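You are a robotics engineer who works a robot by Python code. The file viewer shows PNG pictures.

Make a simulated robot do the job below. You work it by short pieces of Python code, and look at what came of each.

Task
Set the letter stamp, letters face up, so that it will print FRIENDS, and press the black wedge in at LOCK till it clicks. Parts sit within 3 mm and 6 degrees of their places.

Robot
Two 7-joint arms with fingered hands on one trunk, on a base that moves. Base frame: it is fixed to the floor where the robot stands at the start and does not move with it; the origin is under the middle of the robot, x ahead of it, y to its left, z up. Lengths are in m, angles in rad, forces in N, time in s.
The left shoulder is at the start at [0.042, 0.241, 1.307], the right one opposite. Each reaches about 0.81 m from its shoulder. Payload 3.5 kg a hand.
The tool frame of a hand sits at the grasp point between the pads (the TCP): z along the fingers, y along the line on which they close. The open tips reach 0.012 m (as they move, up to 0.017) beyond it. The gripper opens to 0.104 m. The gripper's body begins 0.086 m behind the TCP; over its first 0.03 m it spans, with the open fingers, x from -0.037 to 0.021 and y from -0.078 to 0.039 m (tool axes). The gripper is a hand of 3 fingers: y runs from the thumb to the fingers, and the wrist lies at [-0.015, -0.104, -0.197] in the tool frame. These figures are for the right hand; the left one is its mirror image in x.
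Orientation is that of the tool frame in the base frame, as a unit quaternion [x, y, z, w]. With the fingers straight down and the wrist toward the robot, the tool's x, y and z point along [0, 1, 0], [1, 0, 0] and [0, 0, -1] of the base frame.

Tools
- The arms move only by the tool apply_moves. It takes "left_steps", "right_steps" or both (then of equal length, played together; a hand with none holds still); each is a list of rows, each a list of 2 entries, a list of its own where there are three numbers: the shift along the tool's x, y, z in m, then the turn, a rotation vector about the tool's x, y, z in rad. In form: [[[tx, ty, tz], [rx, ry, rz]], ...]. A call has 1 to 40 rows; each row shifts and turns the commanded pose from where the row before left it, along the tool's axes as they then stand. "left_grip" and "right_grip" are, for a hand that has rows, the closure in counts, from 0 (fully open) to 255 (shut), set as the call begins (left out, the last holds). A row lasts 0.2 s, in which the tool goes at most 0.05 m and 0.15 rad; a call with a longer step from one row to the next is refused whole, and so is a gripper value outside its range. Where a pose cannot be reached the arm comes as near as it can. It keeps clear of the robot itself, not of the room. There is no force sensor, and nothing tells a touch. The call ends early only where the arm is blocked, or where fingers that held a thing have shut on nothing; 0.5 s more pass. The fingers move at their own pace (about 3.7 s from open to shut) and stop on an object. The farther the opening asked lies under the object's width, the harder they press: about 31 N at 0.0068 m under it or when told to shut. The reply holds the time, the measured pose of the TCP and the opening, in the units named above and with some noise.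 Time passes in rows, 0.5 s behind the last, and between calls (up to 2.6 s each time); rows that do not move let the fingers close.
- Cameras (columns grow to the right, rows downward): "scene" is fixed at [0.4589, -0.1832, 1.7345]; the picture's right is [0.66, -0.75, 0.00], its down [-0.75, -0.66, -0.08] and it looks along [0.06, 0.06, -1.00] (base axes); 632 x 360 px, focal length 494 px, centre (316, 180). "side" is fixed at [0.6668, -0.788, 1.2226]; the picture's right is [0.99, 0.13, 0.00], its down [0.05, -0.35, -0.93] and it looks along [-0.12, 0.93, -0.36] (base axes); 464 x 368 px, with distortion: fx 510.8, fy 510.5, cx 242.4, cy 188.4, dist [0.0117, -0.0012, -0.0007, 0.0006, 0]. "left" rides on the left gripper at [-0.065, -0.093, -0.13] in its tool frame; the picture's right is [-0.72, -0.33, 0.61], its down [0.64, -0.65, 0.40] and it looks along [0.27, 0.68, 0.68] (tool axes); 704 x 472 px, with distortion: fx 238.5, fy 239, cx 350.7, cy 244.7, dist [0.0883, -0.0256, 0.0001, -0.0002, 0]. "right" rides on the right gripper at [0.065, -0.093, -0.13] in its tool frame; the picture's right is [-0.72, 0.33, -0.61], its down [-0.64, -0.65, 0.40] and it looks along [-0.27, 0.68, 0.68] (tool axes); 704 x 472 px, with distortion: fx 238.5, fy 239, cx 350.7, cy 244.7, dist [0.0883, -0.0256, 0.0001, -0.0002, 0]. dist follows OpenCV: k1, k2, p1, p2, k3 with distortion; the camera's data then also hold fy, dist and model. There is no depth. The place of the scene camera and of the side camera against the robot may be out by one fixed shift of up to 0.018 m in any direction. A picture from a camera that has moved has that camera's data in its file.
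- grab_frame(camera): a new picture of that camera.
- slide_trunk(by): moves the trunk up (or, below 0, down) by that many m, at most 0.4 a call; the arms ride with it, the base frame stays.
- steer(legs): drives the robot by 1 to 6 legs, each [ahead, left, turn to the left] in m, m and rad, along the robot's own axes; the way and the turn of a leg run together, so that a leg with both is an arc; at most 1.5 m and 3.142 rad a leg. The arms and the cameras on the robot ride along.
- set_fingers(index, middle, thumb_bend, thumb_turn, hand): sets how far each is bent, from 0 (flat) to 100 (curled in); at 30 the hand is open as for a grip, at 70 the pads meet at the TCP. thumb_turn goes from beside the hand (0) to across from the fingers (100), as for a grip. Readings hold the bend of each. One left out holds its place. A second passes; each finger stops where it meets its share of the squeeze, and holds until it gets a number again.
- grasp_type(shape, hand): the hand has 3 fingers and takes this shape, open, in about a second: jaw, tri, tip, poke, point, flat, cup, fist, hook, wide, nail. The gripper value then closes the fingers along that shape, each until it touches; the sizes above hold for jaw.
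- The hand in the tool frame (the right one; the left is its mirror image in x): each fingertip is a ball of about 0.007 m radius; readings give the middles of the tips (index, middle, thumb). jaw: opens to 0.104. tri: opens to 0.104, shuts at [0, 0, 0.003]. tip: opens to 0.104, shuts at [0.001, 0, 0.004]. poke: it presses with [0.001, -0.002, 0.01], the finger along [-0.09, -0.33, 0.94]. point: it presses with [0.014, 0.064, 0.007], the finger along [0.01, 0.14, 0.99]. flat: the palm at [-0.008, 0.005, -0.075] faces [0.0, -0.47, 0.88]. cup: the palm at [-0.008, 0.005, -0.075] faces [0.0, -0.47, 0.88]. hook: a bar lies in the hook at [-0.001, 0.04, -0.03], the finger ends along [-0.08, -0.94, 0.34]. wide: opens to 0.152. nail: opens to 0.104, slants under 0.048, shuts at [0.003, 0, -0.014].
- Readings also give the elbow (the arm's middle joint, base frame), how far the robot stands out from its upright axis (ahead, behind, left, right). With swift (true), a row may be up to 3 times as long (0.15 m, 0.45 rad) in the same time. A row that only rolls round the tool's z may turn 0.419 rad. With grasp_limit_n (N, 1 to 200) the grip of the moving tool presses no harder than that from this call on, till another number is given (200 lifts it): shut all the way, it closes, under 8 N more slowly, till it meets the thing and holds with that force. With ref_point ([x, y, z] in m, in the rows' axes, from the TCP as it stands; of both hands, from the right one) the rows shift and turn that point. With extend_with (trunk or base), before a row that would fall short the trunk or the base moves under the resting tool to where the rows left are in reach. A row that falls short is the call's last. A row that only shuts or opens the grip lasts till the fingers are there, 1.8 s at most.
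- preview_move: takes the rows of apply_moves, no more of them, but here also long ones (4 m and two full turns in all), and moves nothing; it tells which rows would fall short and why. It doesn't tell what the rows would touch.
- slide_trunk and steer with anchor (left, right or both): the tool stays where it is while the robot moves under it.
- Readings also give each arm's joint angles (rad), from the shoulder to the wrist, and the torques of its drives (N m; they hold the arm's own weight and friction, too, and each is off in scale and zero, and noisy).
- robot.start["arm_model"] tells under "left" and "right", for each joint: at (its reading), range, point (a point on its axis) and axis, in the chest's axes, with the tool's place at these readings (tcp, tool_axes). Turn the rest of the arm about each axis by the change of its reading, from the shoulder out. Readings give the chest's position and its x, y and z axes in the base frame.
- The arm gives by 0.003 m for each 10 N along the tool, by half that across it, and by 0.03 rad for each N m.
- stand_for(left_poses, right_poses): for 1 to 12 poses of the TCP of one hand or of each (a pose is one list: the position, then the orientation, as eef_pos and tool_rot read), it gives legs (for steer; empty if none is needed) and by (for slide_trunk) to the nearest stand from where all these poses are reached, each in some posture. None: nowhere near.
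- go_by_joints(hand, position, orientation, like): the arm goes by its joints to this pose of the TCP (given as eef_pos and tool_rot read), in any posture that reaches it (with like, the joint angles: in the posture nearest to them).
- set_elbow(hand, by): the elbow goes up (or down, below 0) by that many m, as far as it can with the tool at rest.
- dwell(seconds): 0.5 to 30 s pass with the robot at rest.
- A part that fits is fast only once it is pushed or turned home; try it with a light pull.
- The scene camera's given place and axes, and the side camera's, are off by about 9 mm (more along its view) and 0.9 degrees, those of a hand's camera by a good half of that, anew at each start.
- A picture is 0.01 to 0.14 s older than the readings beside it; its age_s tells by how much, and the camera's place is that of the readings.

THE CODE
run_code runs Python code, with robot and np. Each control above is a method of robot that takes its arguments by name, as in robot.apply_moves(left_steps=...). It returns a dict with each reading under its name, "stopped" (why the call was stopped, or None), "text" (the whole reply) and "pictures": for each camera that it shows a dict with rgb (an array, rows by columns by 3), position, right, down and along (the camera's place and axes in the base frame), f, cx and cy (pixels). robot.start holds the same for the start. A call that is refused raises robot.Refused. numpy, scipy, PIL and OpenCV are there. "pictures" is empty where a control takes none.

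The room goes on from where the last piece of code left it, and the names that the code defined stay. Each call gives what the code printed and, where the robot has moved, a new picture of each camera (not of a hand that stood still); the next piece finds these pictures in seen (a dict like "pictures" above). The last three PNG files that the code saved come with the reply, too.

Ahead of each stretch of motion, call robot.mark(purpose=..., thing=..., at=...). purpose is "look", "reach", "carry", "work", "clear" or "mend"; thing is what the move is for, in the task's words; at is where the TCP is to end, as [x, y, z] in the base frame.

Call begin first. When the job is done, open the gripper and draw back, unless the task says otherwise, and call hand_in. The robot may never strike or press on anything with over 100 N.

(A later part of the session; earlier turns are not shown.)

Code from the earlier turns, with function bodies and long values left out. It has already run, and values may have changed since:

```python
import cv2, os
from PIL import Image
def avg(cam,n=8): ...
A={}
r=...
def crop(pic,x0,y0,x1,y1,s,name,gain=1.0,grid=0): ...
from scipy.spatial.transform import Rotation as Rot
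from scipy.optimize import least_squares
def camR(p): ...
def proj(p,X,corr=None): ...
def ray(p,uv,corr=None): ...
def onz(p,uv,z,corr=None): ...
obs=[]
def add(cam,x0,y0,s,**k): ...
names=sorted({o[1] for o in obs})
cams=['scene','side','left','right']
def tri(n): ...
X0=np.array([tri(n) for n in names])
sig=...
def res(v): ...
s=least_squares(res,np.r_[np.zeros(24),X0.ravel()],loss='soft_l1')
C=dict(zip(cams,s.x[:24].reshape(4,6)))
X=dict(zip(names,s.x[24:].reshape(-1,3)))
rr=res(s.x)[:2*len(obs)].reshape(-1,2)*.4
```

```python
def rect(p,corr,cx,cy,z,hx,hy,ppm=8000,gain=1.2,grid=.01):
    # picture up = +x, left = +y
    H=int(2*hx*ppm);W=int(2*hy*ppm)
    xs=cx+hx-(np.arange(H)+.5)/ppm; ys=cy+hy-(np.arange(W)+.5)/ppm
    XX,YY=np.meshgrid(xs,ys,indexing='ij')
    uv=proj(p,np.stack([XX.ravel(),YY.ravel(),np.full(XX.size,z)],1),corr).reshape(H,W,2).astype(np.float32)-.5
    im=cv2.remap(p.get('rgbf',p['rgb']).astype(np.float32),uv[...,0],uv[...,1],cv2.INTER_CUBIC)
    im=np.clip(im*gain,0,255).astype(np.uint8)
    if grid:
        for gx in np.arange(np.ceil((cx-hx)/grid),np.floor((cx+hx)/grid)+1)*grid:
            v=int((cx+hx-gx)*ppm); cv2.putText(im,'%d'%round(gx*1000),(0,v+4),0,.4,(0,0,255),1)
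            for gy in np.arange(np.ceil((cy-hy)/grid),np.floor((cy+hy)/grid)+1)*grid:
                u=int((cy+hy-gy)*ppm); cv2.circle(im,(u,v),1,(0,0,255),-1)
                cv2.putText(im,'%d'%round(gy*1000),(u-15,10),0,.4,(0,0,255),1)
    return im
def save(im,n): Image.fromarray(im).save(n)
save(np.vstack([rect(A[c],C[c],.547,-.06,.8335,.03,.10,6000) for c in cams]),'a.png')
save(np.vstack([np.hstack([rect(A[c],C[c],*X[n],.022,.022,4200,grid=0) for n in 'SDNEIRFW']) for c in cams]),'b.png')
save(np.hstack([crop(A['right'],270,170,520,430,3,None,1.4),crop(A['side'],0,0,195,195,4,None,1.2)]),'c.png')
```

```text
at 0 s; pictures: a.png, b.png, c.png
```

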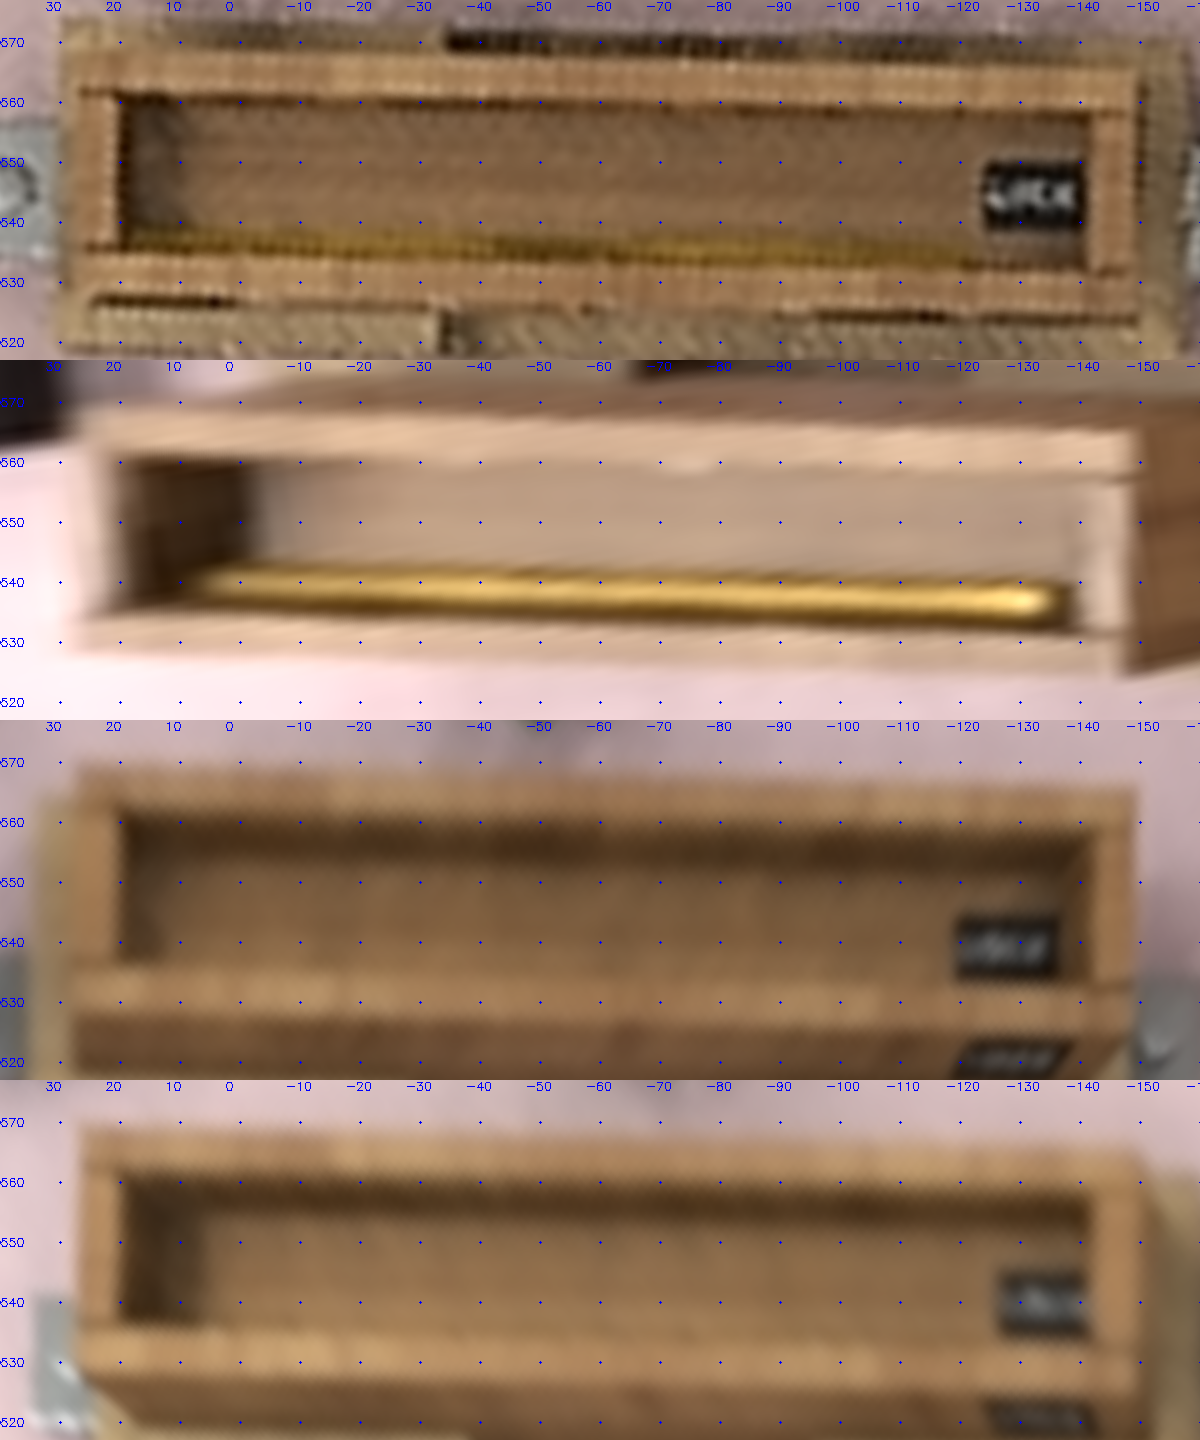

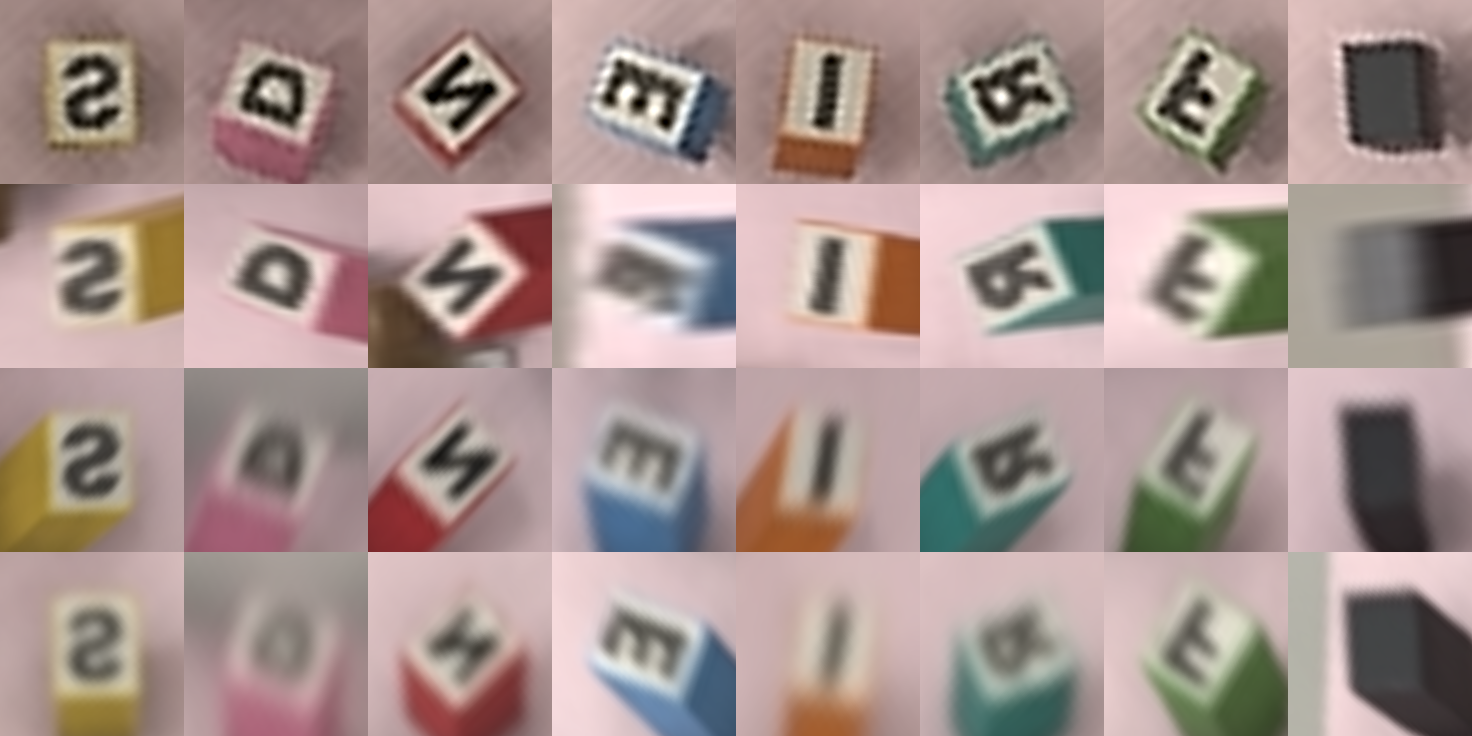

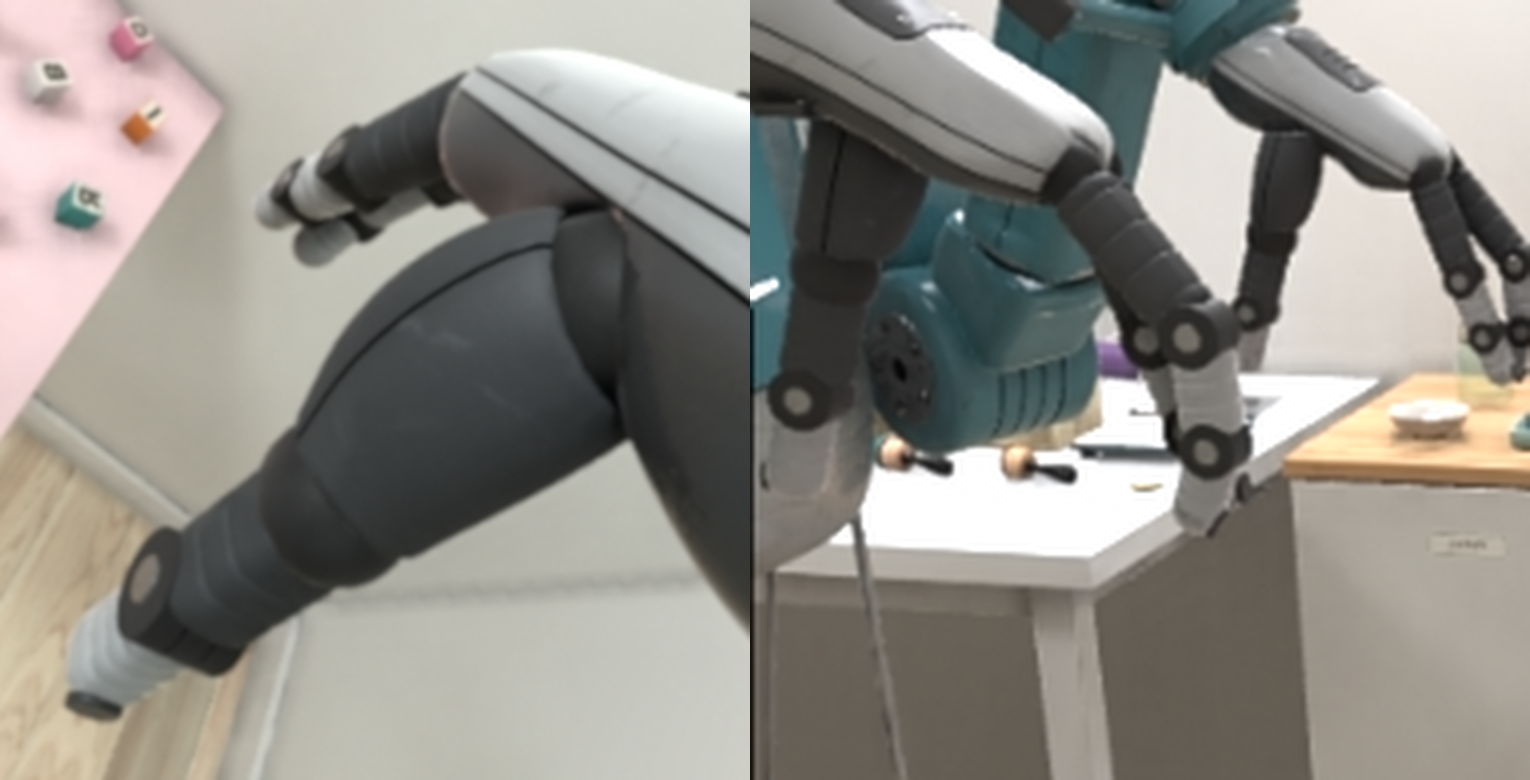

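```python
AM=robot.start['arm_model']
def Rtool(yaw):
    return Rot.from_euler('z',yaw,degrees=True).as_matrix()@np.array([[0,1,0],[1,0,0],[0,0,-1.]])
def rodr(a,t):
    K=np.array([[0,-a[2],a[1]],[a[2],0,-a[0]],[-a[1],a[0],0]]); return np.eye(3)+np.sin(t)*K+(1-np.cos(t))*K@K
def fk(h,q):
    m=AM[h]; R=np.eye(3); t=np.zeros(3); pts=[];axs=[]
    for i in range(7):
        a=np.array(m['axis'][i]);a=a/np.linalg.norm(a); p=np.array(m['point'][i])
        pts.append(R@p+t); axs.append(R@a)
        Ri=rodr(a,q[i]-m['at'][i]); t=R@(p-Ri@p)+t; R=R@Ri
    return R@np.array(m['tcp'])+t, R@np.array(m['tool_axes']).T, np.array(pts), np.array(axs)
def ik(h,p,R,q0,cp,cR,it=60):
    rg=np.array(AM[h]['range']); pc=cR.T@(p-cp); Rc=cR.T@R; q=np.array(q0,float); mid=rg.mean(1); hw=(rg[:,1]-rg[:,0])/2
    for k in range(it):
        x,Rx,pts,axs=fk(h,q)
        e=np.r_[pc-x,.3*Rot.from_matrix(Rc@Rx.T).as_rotvec()]
        J=np.vstack([np.cross(axs,x-pts).T,.3*axs.T])
        Jp=J.T@np.linalg.inv(J@J.T+1e-4*np.eye(6))
        g=-.3*((q-mid)/hw)**7 if k<it-8 else np.zeros(7)
        dq=Jp@e+(np.eye(7)-Jp@J)@g
        q=np.clip(q+dq*min(1,.3/(np.abs(dq).max()+1e-9)),rg[:,0],rg[:,1])
    return q,np.linalg.norm(e),np.minimum(q-rg[:,0],rg[:,1]-q).min(),cp+cR@pts[3]
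cR=np.array(robot.start['chest axes']).T; cp0=np.array(robot.start['chest position'])
TH=dict(S=180,D=-107,N=-43,E=73,I=176,R=118,F=148,W=0)
slot={n:np.array([.548-.0004*i,.009-.0203*i,.845]) for i,n in enumerate('SDNEIRFW')}
q0=robot.start['right_joint angles']
print('wall',onz(A['scene'],(470,192),.08,C['scene']),onz(A['scene'],(600,315),.08,C['scene']),'base rim',onz(A['scene'],(256,290),.12,C['scene']),onz(A['scene'],(185,216),.12,C['scene']))
print('legs',onz(A['left'],(598,290),0,C['left']),onz(A['right'],(88,290),0,C['right']))
for b in [(.2,0,0),(.2,-.08,-.08)]:
    cp=cp0+b; print(b)
    for n in 'SDNEIRFW':
        o=[]
        for py in [0,90,180,-90]:
            y=(TH[n]+py+150)%360-150
            a=ik('right',X[n]-[0,0,.004],Rtool(y),q0,cp,cR); c=ik('right',slot[n],Rtool(py),q0,cp,cR)
            o.append('%4d>%4d %5.2f %5.2f'%(y,py,a[2] if a[1]<.002 else -1,c[2] if c[1]<.002 else -1))
        print(n,' | '.join(o))
def pose(p,yaw): return [float(v) for v in np.r_[p,Rot.from_matrix(Rtool(yaw)).as_quat()]]
print(robot.stand_for(right_poses=[pose(X['S'],0),pose(slot['S'],180),pose(X['D'],73),pose(X['N'],-43),pose(slot['N'],0),pose(X['E'],73),pose(X['I'],-4),pose(slot['I'],180),pose(X['R'],118),pose(X['F'],148),pose(slot['W'],0),pose(X['W'],0)]))
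```

```text
wall [ 0.8481 -0.4904  0.08  ] [ 0.8215 -1.0606  0.08  ] base rim [ 0.1485 -0.1755  0.12  ] [0.1708 0.1545 0.12  ]
legs [ 0.5259 -0.2526  0.    ] [0.5258 0.0924 0.    ]
(0.2, 0, 0)
S  180>   0  0.49  0.46 |  -90>  90  0.19  0.72 |    0> 180  0.39  0.30 |   90> -90  0.77 -1.00
D -107>   0 -1.00  0.50 |  -17>  90  0.57  0.77 |   73> 180 -1.00  0.38 |  163> -90 -1.00 -1.00
N  -43>   0  0.50  0.53 |   47>  90  0.70  0.81 |  137> 180  0.56  0.44 | -133> -90  0.02 -1.00
E   73>   0  0.51  0.56 |  163>  90 -1.00  0.80 | -107> 180 -1.00  0.45 |  -17> -90  0.26  0.00
I  176>   0 -1.00  0.52 |  -94>  90  0.33  0.78 |   -4> 180  0.74  0.45 |   86> -90 -1.00  0.02
R  118>   0  0.54  0.49 |  208>  90  0.06  0.76 |  -62> 180  0.43  0.46 |   28> -90  0.83  0.04
F  148>   0  0.43  0.45 | -122>  90 -1.00  0.75 |  -32> 180  0.38  0.46 |   58> -90  0.76  0.06
W    0>   0  0.25  0.43 |   90>  90  0.43  0.75 |  180> 180 -1.00  0.46 |  -90> -90 -1.00  0.08
(0.2, -0.08, -0.08)
S  180>   0  0.47  0.24 |  -90>  90  0.00  0.58 |    0> 180  0.18  0.08 |   90> -90  0.49 -1.00
D -107>   0 -1.00  0.26 |  -17>  90  0.53  0.63 |   73> 180  0.16  0.18 |  163> -90 -1.00 -1.00
N  -43>   0  0.26  0.29 |   47>  90  0.45  0.69 |  137> 180  0.57  0.26 | -133> -90 -1.00 -1.00
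E   73>   0  0.38  0.31 |  163>  90 -1.00  0.70 | -107> 180 -1.00  0.34 |  -17> -90  0.05 -1.00
I  176>   0 -1.00  0.34 |  -94>  90  0.16  0.66 |   -4> 180  0.72  0.41 |   86> -90  0.67 -1.00
R  118>   0  0.58  0.37 |  208>  90 -1.00  0.63 |  -62> 180  0.22  0.42 |   28> -90  0.55 -1.00
F  148>   0  0.34  0.38 | -122>  90 -1.00  0.60 |  -32> 180  0.19  0.43 |   58> -90  0.66 -1.00
W    0>   0  0.01  0.33 |   90>  90  0.26  0.58 |  180> 180 -1.00  0.43 |  -90> -90 -1.00 -1.00
{'stopped': None, 'text': 'legs: [[0.225, 0.0, 0.0], [0.0, 0.0, 0.524]]\nby: 0.0', 'legs': [[0.225, 0.0, 0.0], [0.0, 0.0, 0.524]], 'by': 0.0, 'pictures': {}}
at 0 s; pictures: scene, side
```

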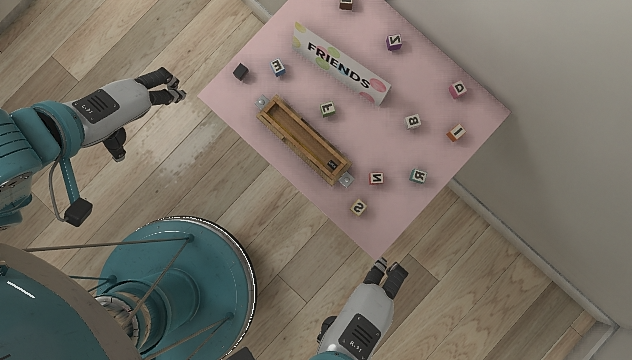

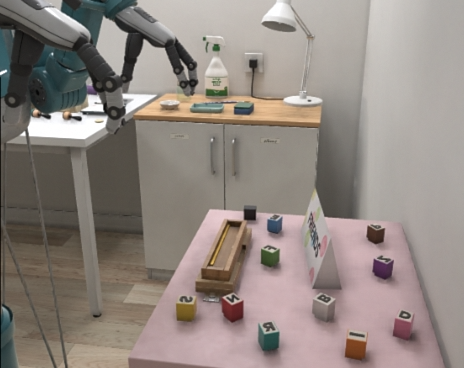

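```python
def Rt(yaw,tilt=0): return Rtool(yaw)@Rot.from_euler('y',-tilt,degrees=True).as_matrix()
print(Rt(73,12)@np.array([-.015,-.104,-.197]))
plan=[('S',0,180,0),('D',73,180,12),('N',137,180,0),('E',73,0,0),('I',-4,180,0),('R',118,0,0),('F',148,0,0),('W',0,0,0)]
out=[]
for bx in [.15,.19,.225]:
  for by in [-.08,-.04,0]:
    for hd in [15,30,40]:
        Rz=Rot.from_euler('z',hd,degrees=True).as_matrix(); cp=Rz@cp0+[bx,by,0]; m=[]
        for n,a,b,t in plan:
            for p,y in ((X[n]-[0,0,.004],a),(slot[n],b),(slot[n]+[0,0,.06],b)):
                r=ik('right',p,Rt(y,t),q0,cp,Rz@cR,it=35); m.append(r[2] if r[1]<.002 else -1)
        out.append((min(m),bx,by,hd,np.array(m).round(1)))
for o in sorted(out,key=lambda o:-o[0])[:10]: print(o)
```

```text
[-0.0555 -0.0918  0.1958]
(np.float64(0.24843126095113988), 0.15, -0.04, 15, array([0.4, 0.4, 0.4, 0.5, 0.5, 0.4, 0.5, 0.4, 0.4, 0.6, 0.6, 0.4, 0.8, 0.4, 0.4, 0.5, 0.5, 0.3, 0.5, 0.5, 0.3, 0.3, 0.4, 0.2]))
(np.float64(0.19818137739983666), 0.15, 0, 15, array([0.4, 0.4, 0.4, 0.4, 0.4, 0.4, 0.5, 0.4, 0.4, 0.7, 0.5, 0.3, 0.9, 0.4, 0.4, 0.5, 0.4, 0.3, 0.5, 0.4, 0.2, 0.4, 0.4, 0.2]))
(np.float64(0.18101641323802645), 0.19, -0.08, 15, array([0.3, 0.4, 0.4, 0.9, 0.5, 0.5, 0.6, 0.4, 0.4, 0.5, 0.5, 0.4, 0.8, 0.4, 0.4, 0.6, 0.5, 0.3, 0.5, 0.5, 0.3, 0.2, 0.4, 0.2]))
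(np.float64(0.177615893132564), 0.15, -0.08, 15, array([0.4, 0.2, 0.3, 0.5, 0.5, 0.4, 0.5, 0.4, 0.4, 0.5, 0.5, 0.4, 0.8, 0.4, 0.4, 0.6, 0.6, 0.4, 0.3, 0.5, 0.4, 0.2, 0.5, 0.3]))
(np.float64(0.1659019932150505), 0.225, -0.08, 15, array([0.3, 0.5, 0.5, 1. , 0.5, 0.5, 0.6, 0.5, 0.5, 0.6, 0.5, 0.4, 0.8, 0.5, 0.5, 0.6, 0.4, 0.3, 0.6, 0.4, 0.2, 0.2, 0.4, 0.2]))
(np.float64(0.15573083007890487), 0.19, -0.04, 15, array([0.3, 0.4, 0.4, 0.9, 0.5, 0.5, 0.5, 0.4, 0.4, 0.6, 0.5, 0.3, 0.8, 0.4, 0.4, 0.6, 0.4, 0.2, 0.5, 0.4, 0.2, 0.3, 0.3, 0.2]))
(np.float64(0.13806041988721374), 0.15, -0.08, 30, array([0.3, 0.4, 0.4, 1. , 0.5, 0.5, 0.6, 0.4, 0.4, 0.7, 0.5, 0.3, 0.9, 0.4, 0.4, 0.6, 0.4, 0.2, 0.5, 0.4, 0.2, 0.4, 0.3, 0.1]))
(np.float64(0.102356706013917), 0.19, 0, 15, array([0.3, 0.4, 0.4, 0.9, 0.5, 0.5, 0.5, 0.4, 0.4, 0.7, 0.4, 0.2, 0.9, 0.4, 0.4, 0.5, 0.3, 0.2, 0.5, 0.3, 0.1, 0.4, 0.3, 0.1]))
(np.float64(0.08932221181816802), 0.225, -0.04, 15, array([0.3, 0.5, 0.5, 1. , 0.5, 0.5, 0.6, 0.5, 0.5, 0.6, 0.4, 0.3, 0.8, 0.5, 0.5, 0.6, 0.4, 0.2, 0.5, 0.3, 0.1, 0.3, 0.3, 0.1]))
(np.float64(0.08043372884692479), 0.15, -0.04, 30, array([0.3, 0.4, 0.4, 1. , 0.5, 0.5, 0.6, 0.4, 0.4, 0.8, 0.4, 0.2, 0.9, 0.4, 0.4, 0.6, 0.3, 0.1, 0.5, 0.3, 0.1, 0.4, 0.3, 0.1]))
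at 0 s; pictures: none, as the robot has not moved
```

```python
from scipy.ndimage import gaussian_filter, map_coordinates
# block frame: origin at middle of top face, x = letter up, z up
def block_faces(L=.025,W=.020,H=.028,nk=.004,nh=.004,ins=.0008):
    a,b=L/2,W/2; F=[]
    def q(pts,n,g): F.append((np.array(pts,float),np.array(n,float),g))
    q([[-a+nk,-b,-H],[-a+nk,b,-H],[-a+nk,b,-H+nh],[-a+nk,-b,-H+nh]],[-1,0,0],0)
    q([[-a,-b,-H+nh],[-a,b,-H+nh],[-a,b,0],[-a,-b,0]],[-1,0,0],0)
    q([[a,-b,-H],[a,b,-H],[a,b,0],[a,-b,0]],[1,0,0],1)
    for s,g in((1,2),(-1,3)):
        q([[-a,s*b,-H+nh],[a,s*b,-H+nh],[a,s*b,0],[-a,s*b,0]],[0,s,0],g)
        q([[-a+nk,s*b,-H],[a,s*b,-H],[a,s*b,0],[-a+nk,s*b,0]],[0,s,0],g)
    q([[-a,-b,0],[a,-b,0],[a,b,0],[-a,b,0]],[0,0,1],4)
    return F
def Rz(d): return Rot.from_euler('z',d,degrees=True).as_matrix()
def campos(p,corr): return np.array(p['position'])+camR(p)@corr[:3]
def overlay(p,corr,polys,ctr,half,s,gain=1.3,col=(0,255,0)):
    c=proj(p,ctr,corr)[0]; x0,y0=int(c[0])-half,int(c[1])-half
    src=np.pad(p.get('rgbf',p['rgb']).astype(np.float32),((400,400),(400,400),(0,0)))
    x0=int(np.clip(x0,-390,900));y0=int(np.clip(y0,-390,600))
    im=crop({'rgb':src},x0+400,y0+400,x0+400+2*half,y0+400+2*half,s,None,gain).copy()
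    for P_ in polys:
        Q=np.vstack([np.linspace(P_[i],P_[(i+1)%len(P_)],12) for i in range(len(P_))])
        uv=(proj(p,Q,corr)-[x0,y0])*s-.5
        cv2.polylines(im,[np.round(np.clip(uv,-1e5,1e5)*16).astype(np.int32)],True,col,1,cv2.LINE_AA,4)
    return im
def vis_polys(p,corr,t,R,F):
    cp=campos(p,corr); return [f@R.T+t for f,n,g in F if (R@n)@(cp-(f[0]@R.T+t))>0]
BF=block_faces()
rows=[]
for c in cams:
    rows.append(np.hstack([overlay(A[c],C[c],vis_polys(A[c],C[c],X[n],Rz(TH[n]),BF),X[n]-[0,0,.014],21,5) for n in 'SDNEIRF']))
save(np.vstack(rows),'a.png')
```

```text
at 0 s; pictures: a.png
```

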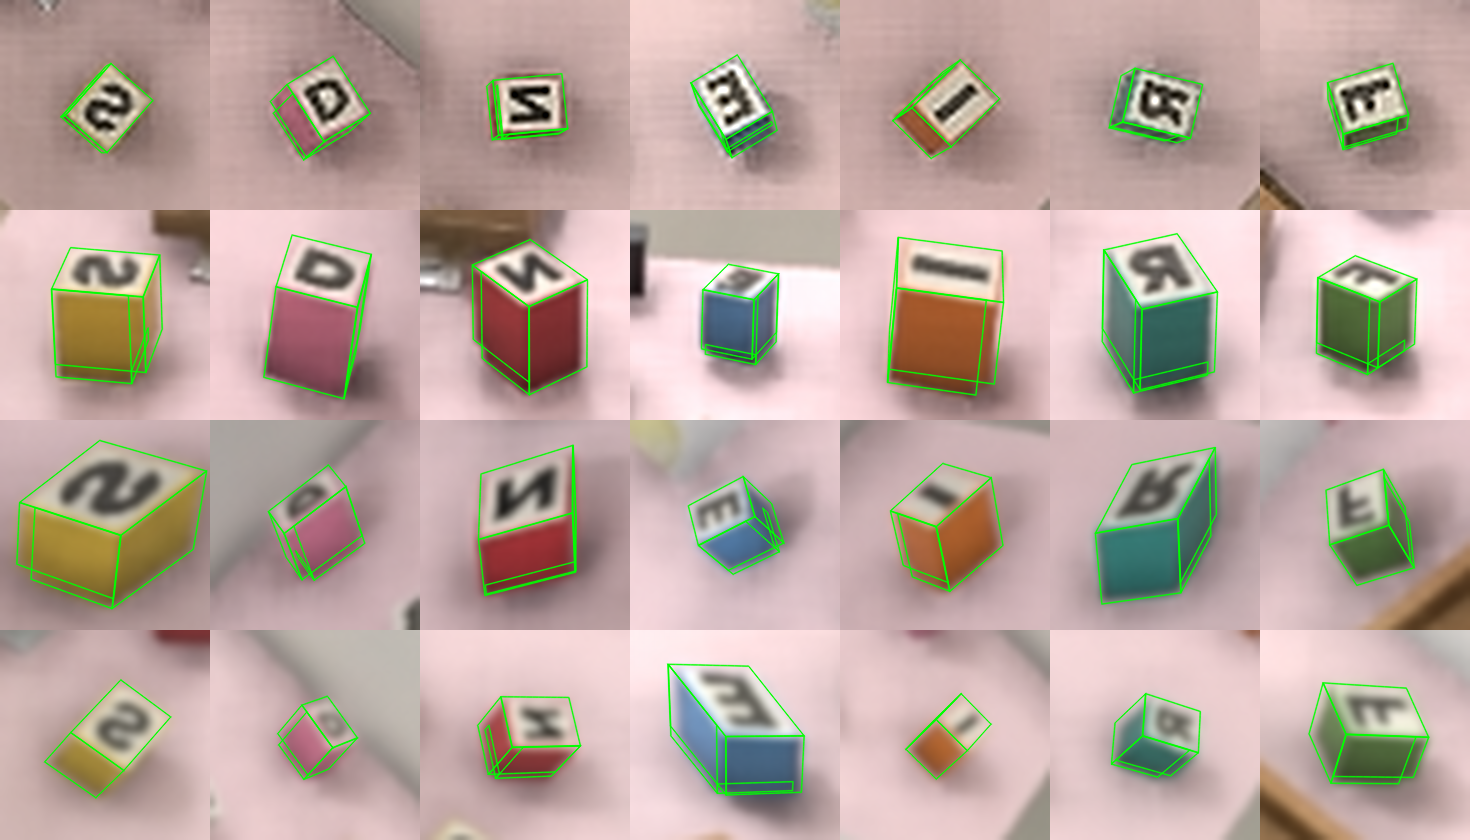

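```python
robot.mark(purpose='reach',thing='letter S',at=[0.5185,-0.2185,0.822])
r=robot.steer(legs=[[0.163,-0.063,0.27]])
print(r['text'])
r=robot.grasp_type(shape='tip',hand='right')
print(r['text'])
```

```text
clock: 1.8
left_eef_pos: [0.5315, 0.1551, 1.0547]
left_tool_rot: [0.6, 0.8, 0.0, 0.0]
left_width: 0.1034
left_shape: jaw
left_bend: [30.0, 30.0, 30.0, 97.0]
left_fingertips: [[-0.0053, 0.0582, 0.0036], [0.0112, 0.0587, 0.0043], [0.0003, -0.0589, 0.0024]]
left_joint angles: [0.368, -0.098, -0.513, 2.276, -0.271, -2.009, 0.349]
left_joint torques: [8.3, -3.17, 0.58, 3.98, -0.11, 0.52, 0.19]
left_elbow: [0.2633, 0.1942, 1.0258]
right_eef_pos: [0.6414, -0.1928, 1.0877]
right_tool_rot: [0.6, 0.8, 0.0, 0.0]
right_width: 0.1036
right_shape: jaw
right_bend: [30.0, 30.0, 30.0, 97.0]
right_fingertips: [[0.0062, 0.0581, 0.0027], [-0.0109, 0.0598, 0.0034], [-0.0003, -0.0589, 0.0021]]
right_joint angles: [0.401, 0.564, -0.051, 2.377, 0.557, -1.936, 0.459]
right_joint torques: [8.34, 4.46, 2.69, 2.33, -0.25, 0.5, 0.06]
right_elbow: [0.4299, -0.3804, 1.0754]
trunk travel left (down, up): [-0.402, 0.352]
robot x, y, heading: [0.169, -0.0371, 0.289]
stands out: [0.487, 0.24, 0.298, 0.471]
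chest position: [0.1922, -0.0339, 1.3078]
chest axes: [[0.958, 0.28, -0.0612], [-0.2806, 0.9598, 0.0], [0.0588, 0.0172, 0.9981]]
clock: 2.7
left_eef_pos: [0.5314, 0.155, 1.0549]
left_tool_rot: [0.6, 0.8, 0.0, 0.0]
left_width: 0.1034
left_shape: jaw
left_bend: [30.0, 30.0, 30.0, 97.0]
left_fingertips: [[-0.0053, 0.0582, 0.0036], [0.0112, 0.0587, 0.0043], [0.0003, -0.0589, 0.0024]]
left_joint angles: [0.368, -0.096, -0.513, 2.276, -0.271, -2.009, 0.347]
left_joint torques: [8.14, -3.61, 0.57, 4.15, -0.14, 0.55, 0.21]
left_elbow: [0.2633, 0.1942, 1.0258]
right_eef_pos: [0.6414, -0.1929, 1.0881]
right_tool_rot: [0.6, 0.8, 0.0, 0.0]
right_width: 0.0987
right_shape: tip
right_bend: [31.0, 92.0, 30.0, 97.0]
right_fingertips: [[0.0014, 0.0576, 0.0027], [-0.0087, -0.0036, -0.0458], [-0.0003, -0.0589, 0.0021]]
right_joint angles: [0.401, 0.564, -0.051, 2.377, 0.557, -1.936, 0.459]
right_joint torques: [8.45, 4.43, 2.63, 2.4, -0.28, 0.52, 0.06]
right_elbow: [0.431, -0.382, 1.0738]
trunk travel left (down, up): [-0.402, 0.352]
robot x, y, heading: [0.1695, -0.0372, 0.289]
stands out: [0.477, 0.24, 0.298, 0.471]
chest position: [0.1921, -0.0342, 1.3078]
chest axes: [[0.958, 0.2803, -0.0606], [-0.2809, 0.9597, 0.0], [0.0581, 0.017, 0.9982]]
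at 3 s; pictures: scene, right, left, side
```

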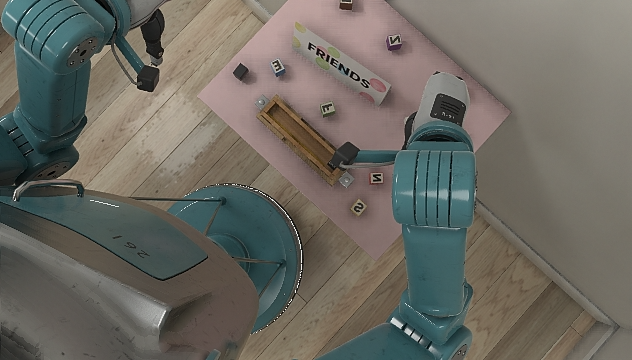

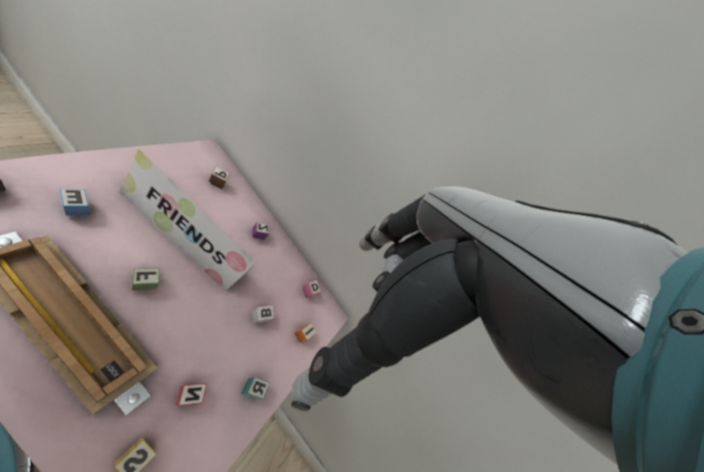

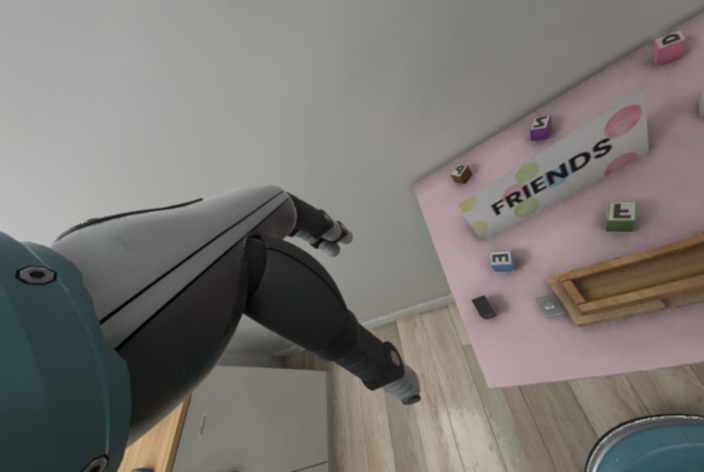

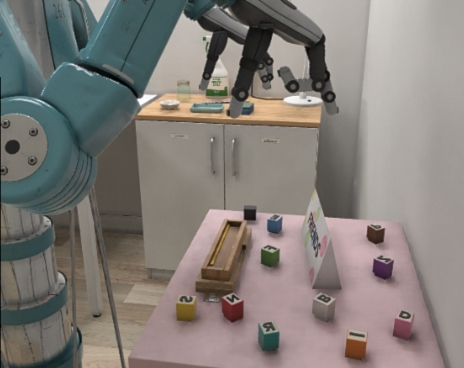

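```python
last=r
def avg(cam,n=6):
    ps=[robot.grab_frame(camera=cam)['pictures'][cam] for i in range(n)]
    p=dict(ps[-1]); p['rgbf']=np.mean([q['rgb'] for q in ps],0).astype(np.float32)
    p['sd']=np.std([q['position'] for q in ps],0)
    for k in('position','right','down','along'): p[k]=np.mean([q[k] for q in ps],0)
    p['cam']=cam
    return p
for c in cams: A[c]['cam']=c
B1={c:avg(c) for c in ('left','right')}
print(B1['right']['sd'],B1['right']['position'])
def block_edges(d):
    L,W,H=d; a,b=L/2,W/2; nk=nh=.004; E=[]
    def e(p,q,n1,n2): E.append((np.array(p,float),np.array(q,float),np.array(n1,float),np.array(n2,float)))
    up=[0,0,1];dn=[0,0,-1]
    for s in(1,-1):
        e([s*a,-b,0],[s*a,b,0],up,[s,0,0]); e([-a,s*b,0],[a,s*b,0],up,[0,s,0])
        e([a,s*b,0],[a,s*b,-H],[1,0,0],[0,s,0]); e([-a,s*b,0],[-a,s*b,-H+nh],[-1,0,0],[0,s,0])
        e([-a+nk,s*b,-H],[a,s*b,-H],dn,[0,s,0])
    e([a,-b,-H],[a,b,-H],dn,[1,0,0])
    return E
def holder_edges(d):
    wi,li,wo,lo,dep,ly,lw,ll=d; E=[]; up=np.array([0,0,1.])
    def rectE(a,b,z,y0=0):
        for s in(1,-1):
            E.append((np.array([s*a,y0-b,z]),np.array([s*a,y0+b,z]),up,up)); E.append((np.array([-a,y0+s*b,z]),np.array([a,y0+s*b,z]),up,up))
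    rectE(wi/2,li/2,0); rectE(wo/2,lo/2,0); rectE(lw/2,ll/2,-dep,ly)
    return E
def measure(p,corr,t,R,E,srch=2.0,mask=None,seglen=9,thr=6):
    out=[]; cp=campos(p,corr); img=p['rgbf']; Hh,Ww=img.shape[:2]
    offs=np.arange(-srch-1,srch+1.01,.25)
    for i,(a,b,n1,n2) in enumerate(E):
        pa,pb=R@a+t,R@b+t; v=cp-(pa+pb)/2; v/=np.linalg.norm(v)
        c1,c2=(R@n1)@v,(R@n2)@v
        if max(c1,c2)<.12: continue
        if 0<min(c1,c2)<.12: continue
        ua,ub=proj(p,[pa,pb],corr); ln=np.linalg.norm(ua-ub)
        if ln<6 or ln>900: continue
        m=min(.3,2.2/ln); ns=int(np.clip(ln*(1-2*m)/seglen,1,10)); ts=np.linspace(m,1-m,ns+1)
        for k in range(ns):
            tt=np.linspace(ts[k],ts[k+1],9); uv=proj(p,pa+np.outer(tt,pb-pa),corr)
            if uv.min()<4 or uv[:,0].max()>Ww-4 or uv[:,1].max()>Hh-4: continue
            if mask is not None and mask(uv,pa+np.outer(tt,pb-pa)): continue
            d=uv[-1]-uv[0]; n=np.array([-d[1],d[0]])/np.linalg.norm(d)
            S=uv[None]+offs[:,None,None]*n-.5
            x0,y0=np.maximum(S.reshape(-1,2).min(0).astype(int)-4,0); x1,y1=S.reshape(-1,2).max(0).astype(int)+6
            pr=np.stack([map_coordinates(img[y0:y1,x0:x1,c],[S[...,1]-y0,S[...,0]-x0],order=3,mode='nearest').mean(1) for c in range(3)],1)
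            g=np.linalg.norm(pr[4:]-pr[:-4],axis=1); o=offs[2:-2]
            pk=[j for j in range(1,len(g)-1) if g[j]>=g[j-1] and g[j]>g[j+1] and g[j]>thr and abs(o[j])<=srch]
            if not pk: continue
            j=max(pk,key=lambda j:np.sqrt(g[j])*np.exp(-(o[j]/srch)**2))
            off=o[j]+.25*.5*(g[j-1]-g[j+1])/(g[j-1]-2*g[j]+g[j+1])
            out.append((i,tt[4],uv[4]+off*n,n,min(1,g[j]/30)))
    return out
def eres(p,corr,t,R,E,M):
    if not M: return np.zeros(0)
    P3=np.array([E[i][0]+s*(E[i][1]-E[i][0]) for i,s,_,_,_ in M])@R.T+t
    return ((proj(p,P3,corr)-np.array([m[2] for m in M]))*np.array([m[3] for m in M])).sum(1)*np.array([m[4] for m in M])
def draw(p,corr,items,ctr,half,s,gain=1.3,Ms=()):
    polys=[]; cp=campos(p,corr)
    for t,R,E in items:
        for a,b,n1,n2 in E:
            v=cp-(R@a+t)
            if max((R@n1)@v,(R@n2)@v)>0: polys.append(np.array([R@a+t,R@b+t]))
    im=overlay(p,corr,polys,ctr,half,s,gain)
    c=proj(p,ctr,corr)[0]; o=np.array([int(c[0])-half,int(c[1])-half])
    for m in Ms: cv2.circle(im,tuple(int(v) for v in (m[2]-o)*s),2,(255,0,0),-1)
    return im
LET='SDNEIRF'
G=dict(bd=np.array([.024,.020,.028]),hd=np.array([.026,.161,.040,.176,.010,-.071,.011,.017]),hp=np.array([.5467,-.061,.8335,-1.2]),bz=np.array([.8257]))
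for n in LET: G[n]=np.r_[X[n][:2],TH[n]]
for c in cams: G['c'+c]=C[c].copy()
def objpose(G,n):
    if n=='H': return G['hp'][:3],Rz(G['hp'][3]),holder_edges(G['hd'])
    return np.r_[G[n][:2],G['bz']],Rz(G[n][2]),block_edges(G['bd'])
im=[draw(B1[c],C[c],[objpose(G,n) for n in LET+'H'],np.array(ct),190,2) for c,ct in(('left',[.62,-.0,.82]),('right',[.62,-.12,.82]))]
save(np.hstack(im),'a.png')
```

```text
[0. 0. 0.] [ 0.5347 -0.1579  1.2178]
at 3 s; pictures: a.png
```

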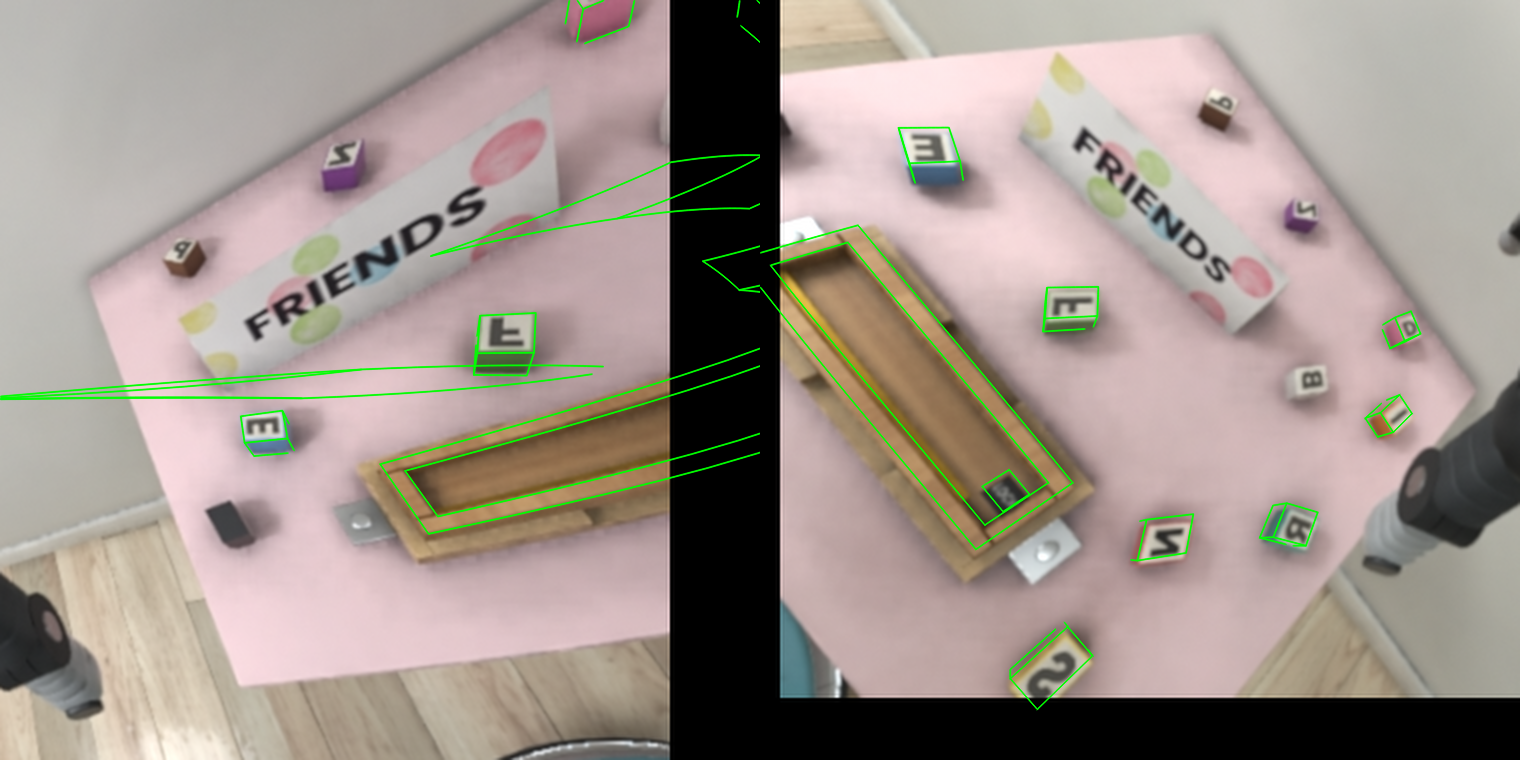

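```python
import time, copy
def proj(p,X,corr=None):
    if '_R' not in p: p['_R']=camR(p)
    R=p['_R']; t=np.array(p['position'],float)
    if corr is not None:
        t=t+R@corr[:3]; R=R@cv2.Rodrigues(np.array(corr[3:6],float))[0]
    Xc=(np.atleast_2d(X)-t)@R; z=np.maximum(Xc[:,2],1e-3)
    x=Xc[:,0]/z; y=Xc[:,1]/z
    if 'dist' in p:
        k1,k2,p1,p2,k3=p['dist']; r2=np.minimum(x*x+y*y,3.2); f=1+k1*r2+k2*r2**2+k3*r2**3
        x,y=x*f+2*p1*x*y+p2*(r2+2*x*x), y*f+p1*(r2+2*y*y)+2*p2*x*y
    return np.stack([p['f']*x+p['cx'],p.get('fy',p['f'])*y+p['cy']],1)
views=[]
def addview(p,objs,mask=None):
    v=dict(p=p,objs=objs,mask=mask,id='v%d'%len(views)); views.append(v)
    if p['cam'] in('left','right'): G[v['id']]=np.zeros(6)
    return v
def vcorr(G,v): return G['c'+v['p']['cam']]+G.get(v['id'],0)
for c in cams: addview(A[c],LET+'H')
addview(B1['left'],'DEFH'); addview(B1['right'],LET+'H')
vs=np.array([.0004]*3+[.001]*3)
def remeasure(srch,vv=None):
    for v in (vv or views): v['M']={n:measure(v['p'],vcorr(G,v),*objpose(G,n),srch=srch,mask=v['mask']) for n in v['objs']}
def solve(keys=None,vv=None):
    keys=keys or list(G); vv=vv or views; sz=[len(G[k]) for k in keys]; ix=np.r_[0,np.cumsum(sz)]
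    def un(x):
        g=dict(G); g.update({k:x[ix[i]:ix[i+1]] for i,k in enumerate(keys)}); return g
    def f(x):
        g=un(x); O={n:objpose(g,n) for n in set(''.join(v['objs'] for v in vv))}; r=[]
        for v in vv:
            c=vcorr(g,v)
            for n in v['objs']: r.append(eres(v['p'],c,*O[n],v['M'][n])/.3)
        r=np.concatenate(r); r=[np.sign(r)*np.sqrt(2*np.log1p(r*r/2))]
        for v in vv:
            if v['id'] in g: r.append(g[v['id']]/vs)
        for c in cams: r.append(g['c'+c]/sig[c])
        return np.concatenate(r)
    x0=np.concatenate([G[k] for k in keys])
    s=least_squares(f,x0,x_scale='jac',max_nfev=12); G.update(un(s.x))
    cov=np.linalg.pinv(s.jac.T@s.jac); sd=un(np.sqrt(np.diag(cov)))
    return np.sqrt(2*s.cost/len(s.fun)),sd
t0=time.time()
for sr in(2,1.2):
    remeasure(sr); e,sd=solve(); print(e,time.time()-t0)
for k in G: print(k,G[k],sd[k])
```

```text
0.765029610312385 5.515380382537842
0.6593303545988848 11.482785701751709
bd [0.023  0.0192 0.0277] [0.0002 0.0002 0.0002]
hd [ 0.0268  0.1621  0.0411  0.1766  0.0105 -0.0711  0.0114  0.0178] [0.0001 0.0007 0.0002 0.0007 0.0004 0.0004 0.0003 0.0005]
hp [ 0.5465 -0.0608  0.8342 -1.1857] [0.0021 0.002  0.0028 0.1641]
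bz [0.8248] [0.0028]
S [  0.5185  -0.2184 182.348 ] [0.0023 0.0025 1.6895]
D [   0.8056   -0.2135 -111.9736] [0.003  0.0028 1.8266]
N [  0.5802  -0.2079 -46.9169] [0.0024 0.0025 1.7972]
E [ 0.6155  0.0663 68.3978] [0.0021 0.0019 1.1201]
I [  0.742   -0.2635 172.4564] [0.0029 0.0028 1.4946]
R [  0.6344  -0.2633 113.3031] [0.0026 0.0027 1.3886]
F [  0.618   -0.0561 147.847 ] [0.0022 0.0021 1.2679]
cscene [-0.0045  0.0009  0.0165 -0.0053 -0.0074  0.003 ] [0.0045 0.0052 0.0034 0.0057 0.0047 0.0029]
cside [ 0.007   0.0093 -0.0024 -0.0023 -0.0039 -0.0042] [0.0038 0.003  0.0046 0.0016 0.003  0.0019]
cleft [-0.0016  0.0013 -0.0004  0.003  -0.0009  0.0048] [0.002  0.0018 0.0022 0.0023 0.0025 0.0023]
cright [ 0.0017  0.0004 -0.0006  0.0012  0.0046 -0.0044] [0.0022 0.0021 0.0024 0.0026 0.0023 0.0023]
v2 [-0.0001 -0.0002  0.0002  0.0007 -0.0005  0.0004] [0.0004 0.0004 0.0004 0.0009 0.0009 0.0009]
v3 [-0.0004  0.0004  0.0001 -0.0007 -0.0001 -0.0006] [0.0004 0.0004 0.0004 0.0009 0.0009 0.0009]
v4 [ 0.0001  0.0003 -0.0002 -0.0006  0.0004 -0.0003] [0.0004 0.0004 0.0004 0.0009 0.0009 0.0009]
v5 [ 0.0004 -0.0004 -0.0001  0.0007  0.0002  0.0005] [0.0004 0.0004 0.0004 0.0009 0.0009 0.0009]
at 3 s; pictures: none, as the robot has not moved
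```

```python
from scipy.interpolate import CubicSpline
def meas(r,h='right'): return np.array(r[h+'_eef_pos']),Rot.from_quat(r[h+'_tool_rot']).as_matrix()
def ang(R):
    # yaw, tilt (about pinch axis), lean (about tool x) in degrees
    y=np.degrees(np.arctan2(R[1,1],R[0,1])); y=(y+120)%360-120
    v=Rot.from_matrix(Rtool(y).T@R).as_rotvec(degrees=True); return np.array([y,-v[1],v[0]])
def RS(s): return Rtool(s[3])@Rot.from_euler('x',s[5],degrees=True).as_matrix()@Rot.from_euler('y',-s[4],degrees=True).as_matrix()
def state(r,h='right'):
    p,R=meas(r,h); return np.r_[p,ang(R)]
cmd={h:state(last,h) for h in('left','right')}
def S6(p,yaw,tilt=0,lean=0): return np.r_[p,yaw,tilt,lean].astype(float)
def dense(s0,wps,blend=.4):
    W=[s0]+list(wps); pts=[W[0]]
    for i in range(1,len(W)-1):
        a=W[i]+(W[i-1]-W[i])*blend; b=W[i]+(W[i+1]-W[i])*blend
        la,lb=np.linalg.norm((a-W[i])[:3]),np.linalg.norm((b-W[i])[:3]); m=min(la,lb)*2+1e-9
        if la>m: a=W[i]+(a-W[i])*m/la
        if lb>m: b=W[i]+(b-W[i])*m/lb
        pts+=list(np.linspace(pts[-1],a,20)[1:])
        pts+=[(1-t)**2*a+2*t*(1-t)*W[i]+t*t*b for t in np.linspace(0,1,20)[1:]]
    pts+=list(np.linspace(pts[-1],W[-1],20)[1:]); return np.array(pts)
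def path(s0,wps,v=.035,w=.135,n=None,v0=.010,v1=.008):
    D=dense(s0,wps); dl=np.linalg.norm(np.diff(D[:,:3],axis=0),axis=1); da=np.radians(np.linalg.norm(np.diff(D[:,3:],axis=0),axis=1))
    cl=np.cumsum(dl)-dl/2; vv=np.minimum(v,np.minimum(v0+.4*cl,v1+.35*(dl.sum()-cl)))
    u=np.r_[0,np.cumsum(np.maximum(dl/vv,da/w)+1e-9)]; n=n or max(1,int(np.ceil(u[-1])))
    return np.stack([np.interp(np.linspace(0,u[-1],n+1),u,D[:,k]) for k in range(6)],1)
def torows(S):
    o=[]
    for a,b in zip(S[:-1],S[1:]):
        Ra=RS(a); o.append([[float(x) for x in Ra.T@(b[:3]-a[:3])],[float(x) for x in Rot.from_matrix(Ra.T@RS(b)).as_rotvec()]])
    return o
log=[]
def rep(r):
    print('t',r['clock'],'stopped',r['stopped'],'\n cmd ',cmd['right'],'\n meas',state(r),'\n width',r['right_width'],r['right_bend'],r['right_fingertips'],'\n q',r['right_joint angles'],'\n tau',r['right_joint torques'],'elbow',r['right_elbow'],'chest',r['chest position'])
def go(wps,grip=None,left=None,pre=0,post=0,lim=None,**k):
    global last
    S=path(cmd['right'],wps,**k); z=[[[0,0,0],[0,0,0]]]; kw=dict(right_steps=z*pre+torows(S)+z*post)
    if grip is not None: kw['right_grip']=int(grip)
    if lim is not None: kw['grasp_limit_n']=lim
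    if left is not None: kw['left_steps']=torows(path(cmd['left'],[left],n=len(kw['right_steps'])))
    r=robot.apply_moves(**kw); cmd['right']=S[-1].copy()
    if left is not None: cmd['left']=left
    last=r; log.append((cmd['right'].copy(),{a:b for a,b in r.items() if a!='pictures'})); rep(r); return r
hS=S6([*G['S'][:2],.862],2.3)
S_=np.array([cmd['right'],hS,S6([*G['S'][:2],.826],2.3),S6([.52,-.21,.89],10),S6([.535,-.1,.89],90),S6([.548,.01,.885],178.8),S6([.548,.01,.85],178.8),S6([.56,-.02,.92],170),S6([.66,-.2,.92],110,6),S6([.8056,-.2135,.87],68,12),S6([.8056,-.2135,.826],68,12)])
print(robot.preview_move(right_steps=torows(S_))['text'])
park=S6([.50,.33,1.03],-5)
print(robot.preview_move(left_steps=torows(np.array([cmd['left'],park])))['text'])
```

```text
every row is in reach
right fingertips at the last pose, as now bent (base frame): [[0.828, -0.159, 0.823], [0.805, -0.216, 0.873], [0.785, -0.268, 0.824]]
every row is in reach
left fingertips at the last pose, as now bent (base frame): [[0.557, 0.318, 1.026], [0.559, 0.335, 1.025], [0.441, 0.334, 1.027]]
at 3 s; pictures: scene, side
```

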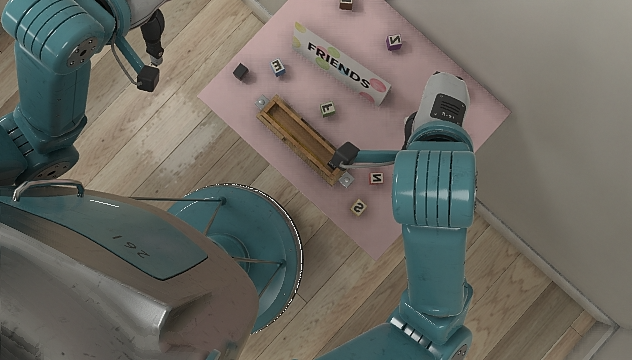

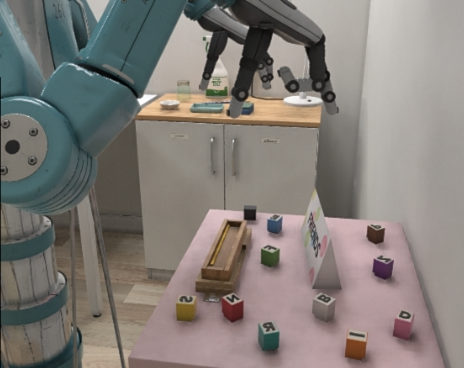

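```python
robot.mark(purpose='reach',thing='letter S',at=[0.5185,-0.2184,0.826])
r=go([S6([.525,-.217,.93],3),hS],grip=135,left=park,v=.042,v0=.018)
print(state(r,'left'))
p=avg('right'); v=addview(p,'S')
save(draw(p,vcorr(G,v),[objpose(G,n) for n in LET+'H'],np.array([.55,-.2,.83]),170,4),'a.png')
```

```text
t 3.7 stopped None 
 cmd  [ 0.5185 -0.2184  0.862   2.3     0.      0.    ] 
 meas [ 0.597  -0.2045  1.0264 11.0343  0.0884 -0.0728] 
 width 0.055 [50.0, 93.0, 47.0, 100.0] [[-0.0005, 0.0332, 0.0042], [-0.0082, -0.0039, -0.0472], [0.0005, -0.0345, 0.0024]] 
 q [0.073, 0.681, -0.099, 2.513, 0.419, -1.733, 0.66] 
 tau [5.77, 4.8, 2.63, 2.8, -0.29, 0.39, 0.03] elbow [0.3633, -0.4312, 1.07] chest [0.1923, -0.0341, 1.3074]
[ 0.5223  0.1969  1.0495 11.1226 -0.0571 -0.2499]
at 4 s; pictures: scene, right, left, side, a.png
```

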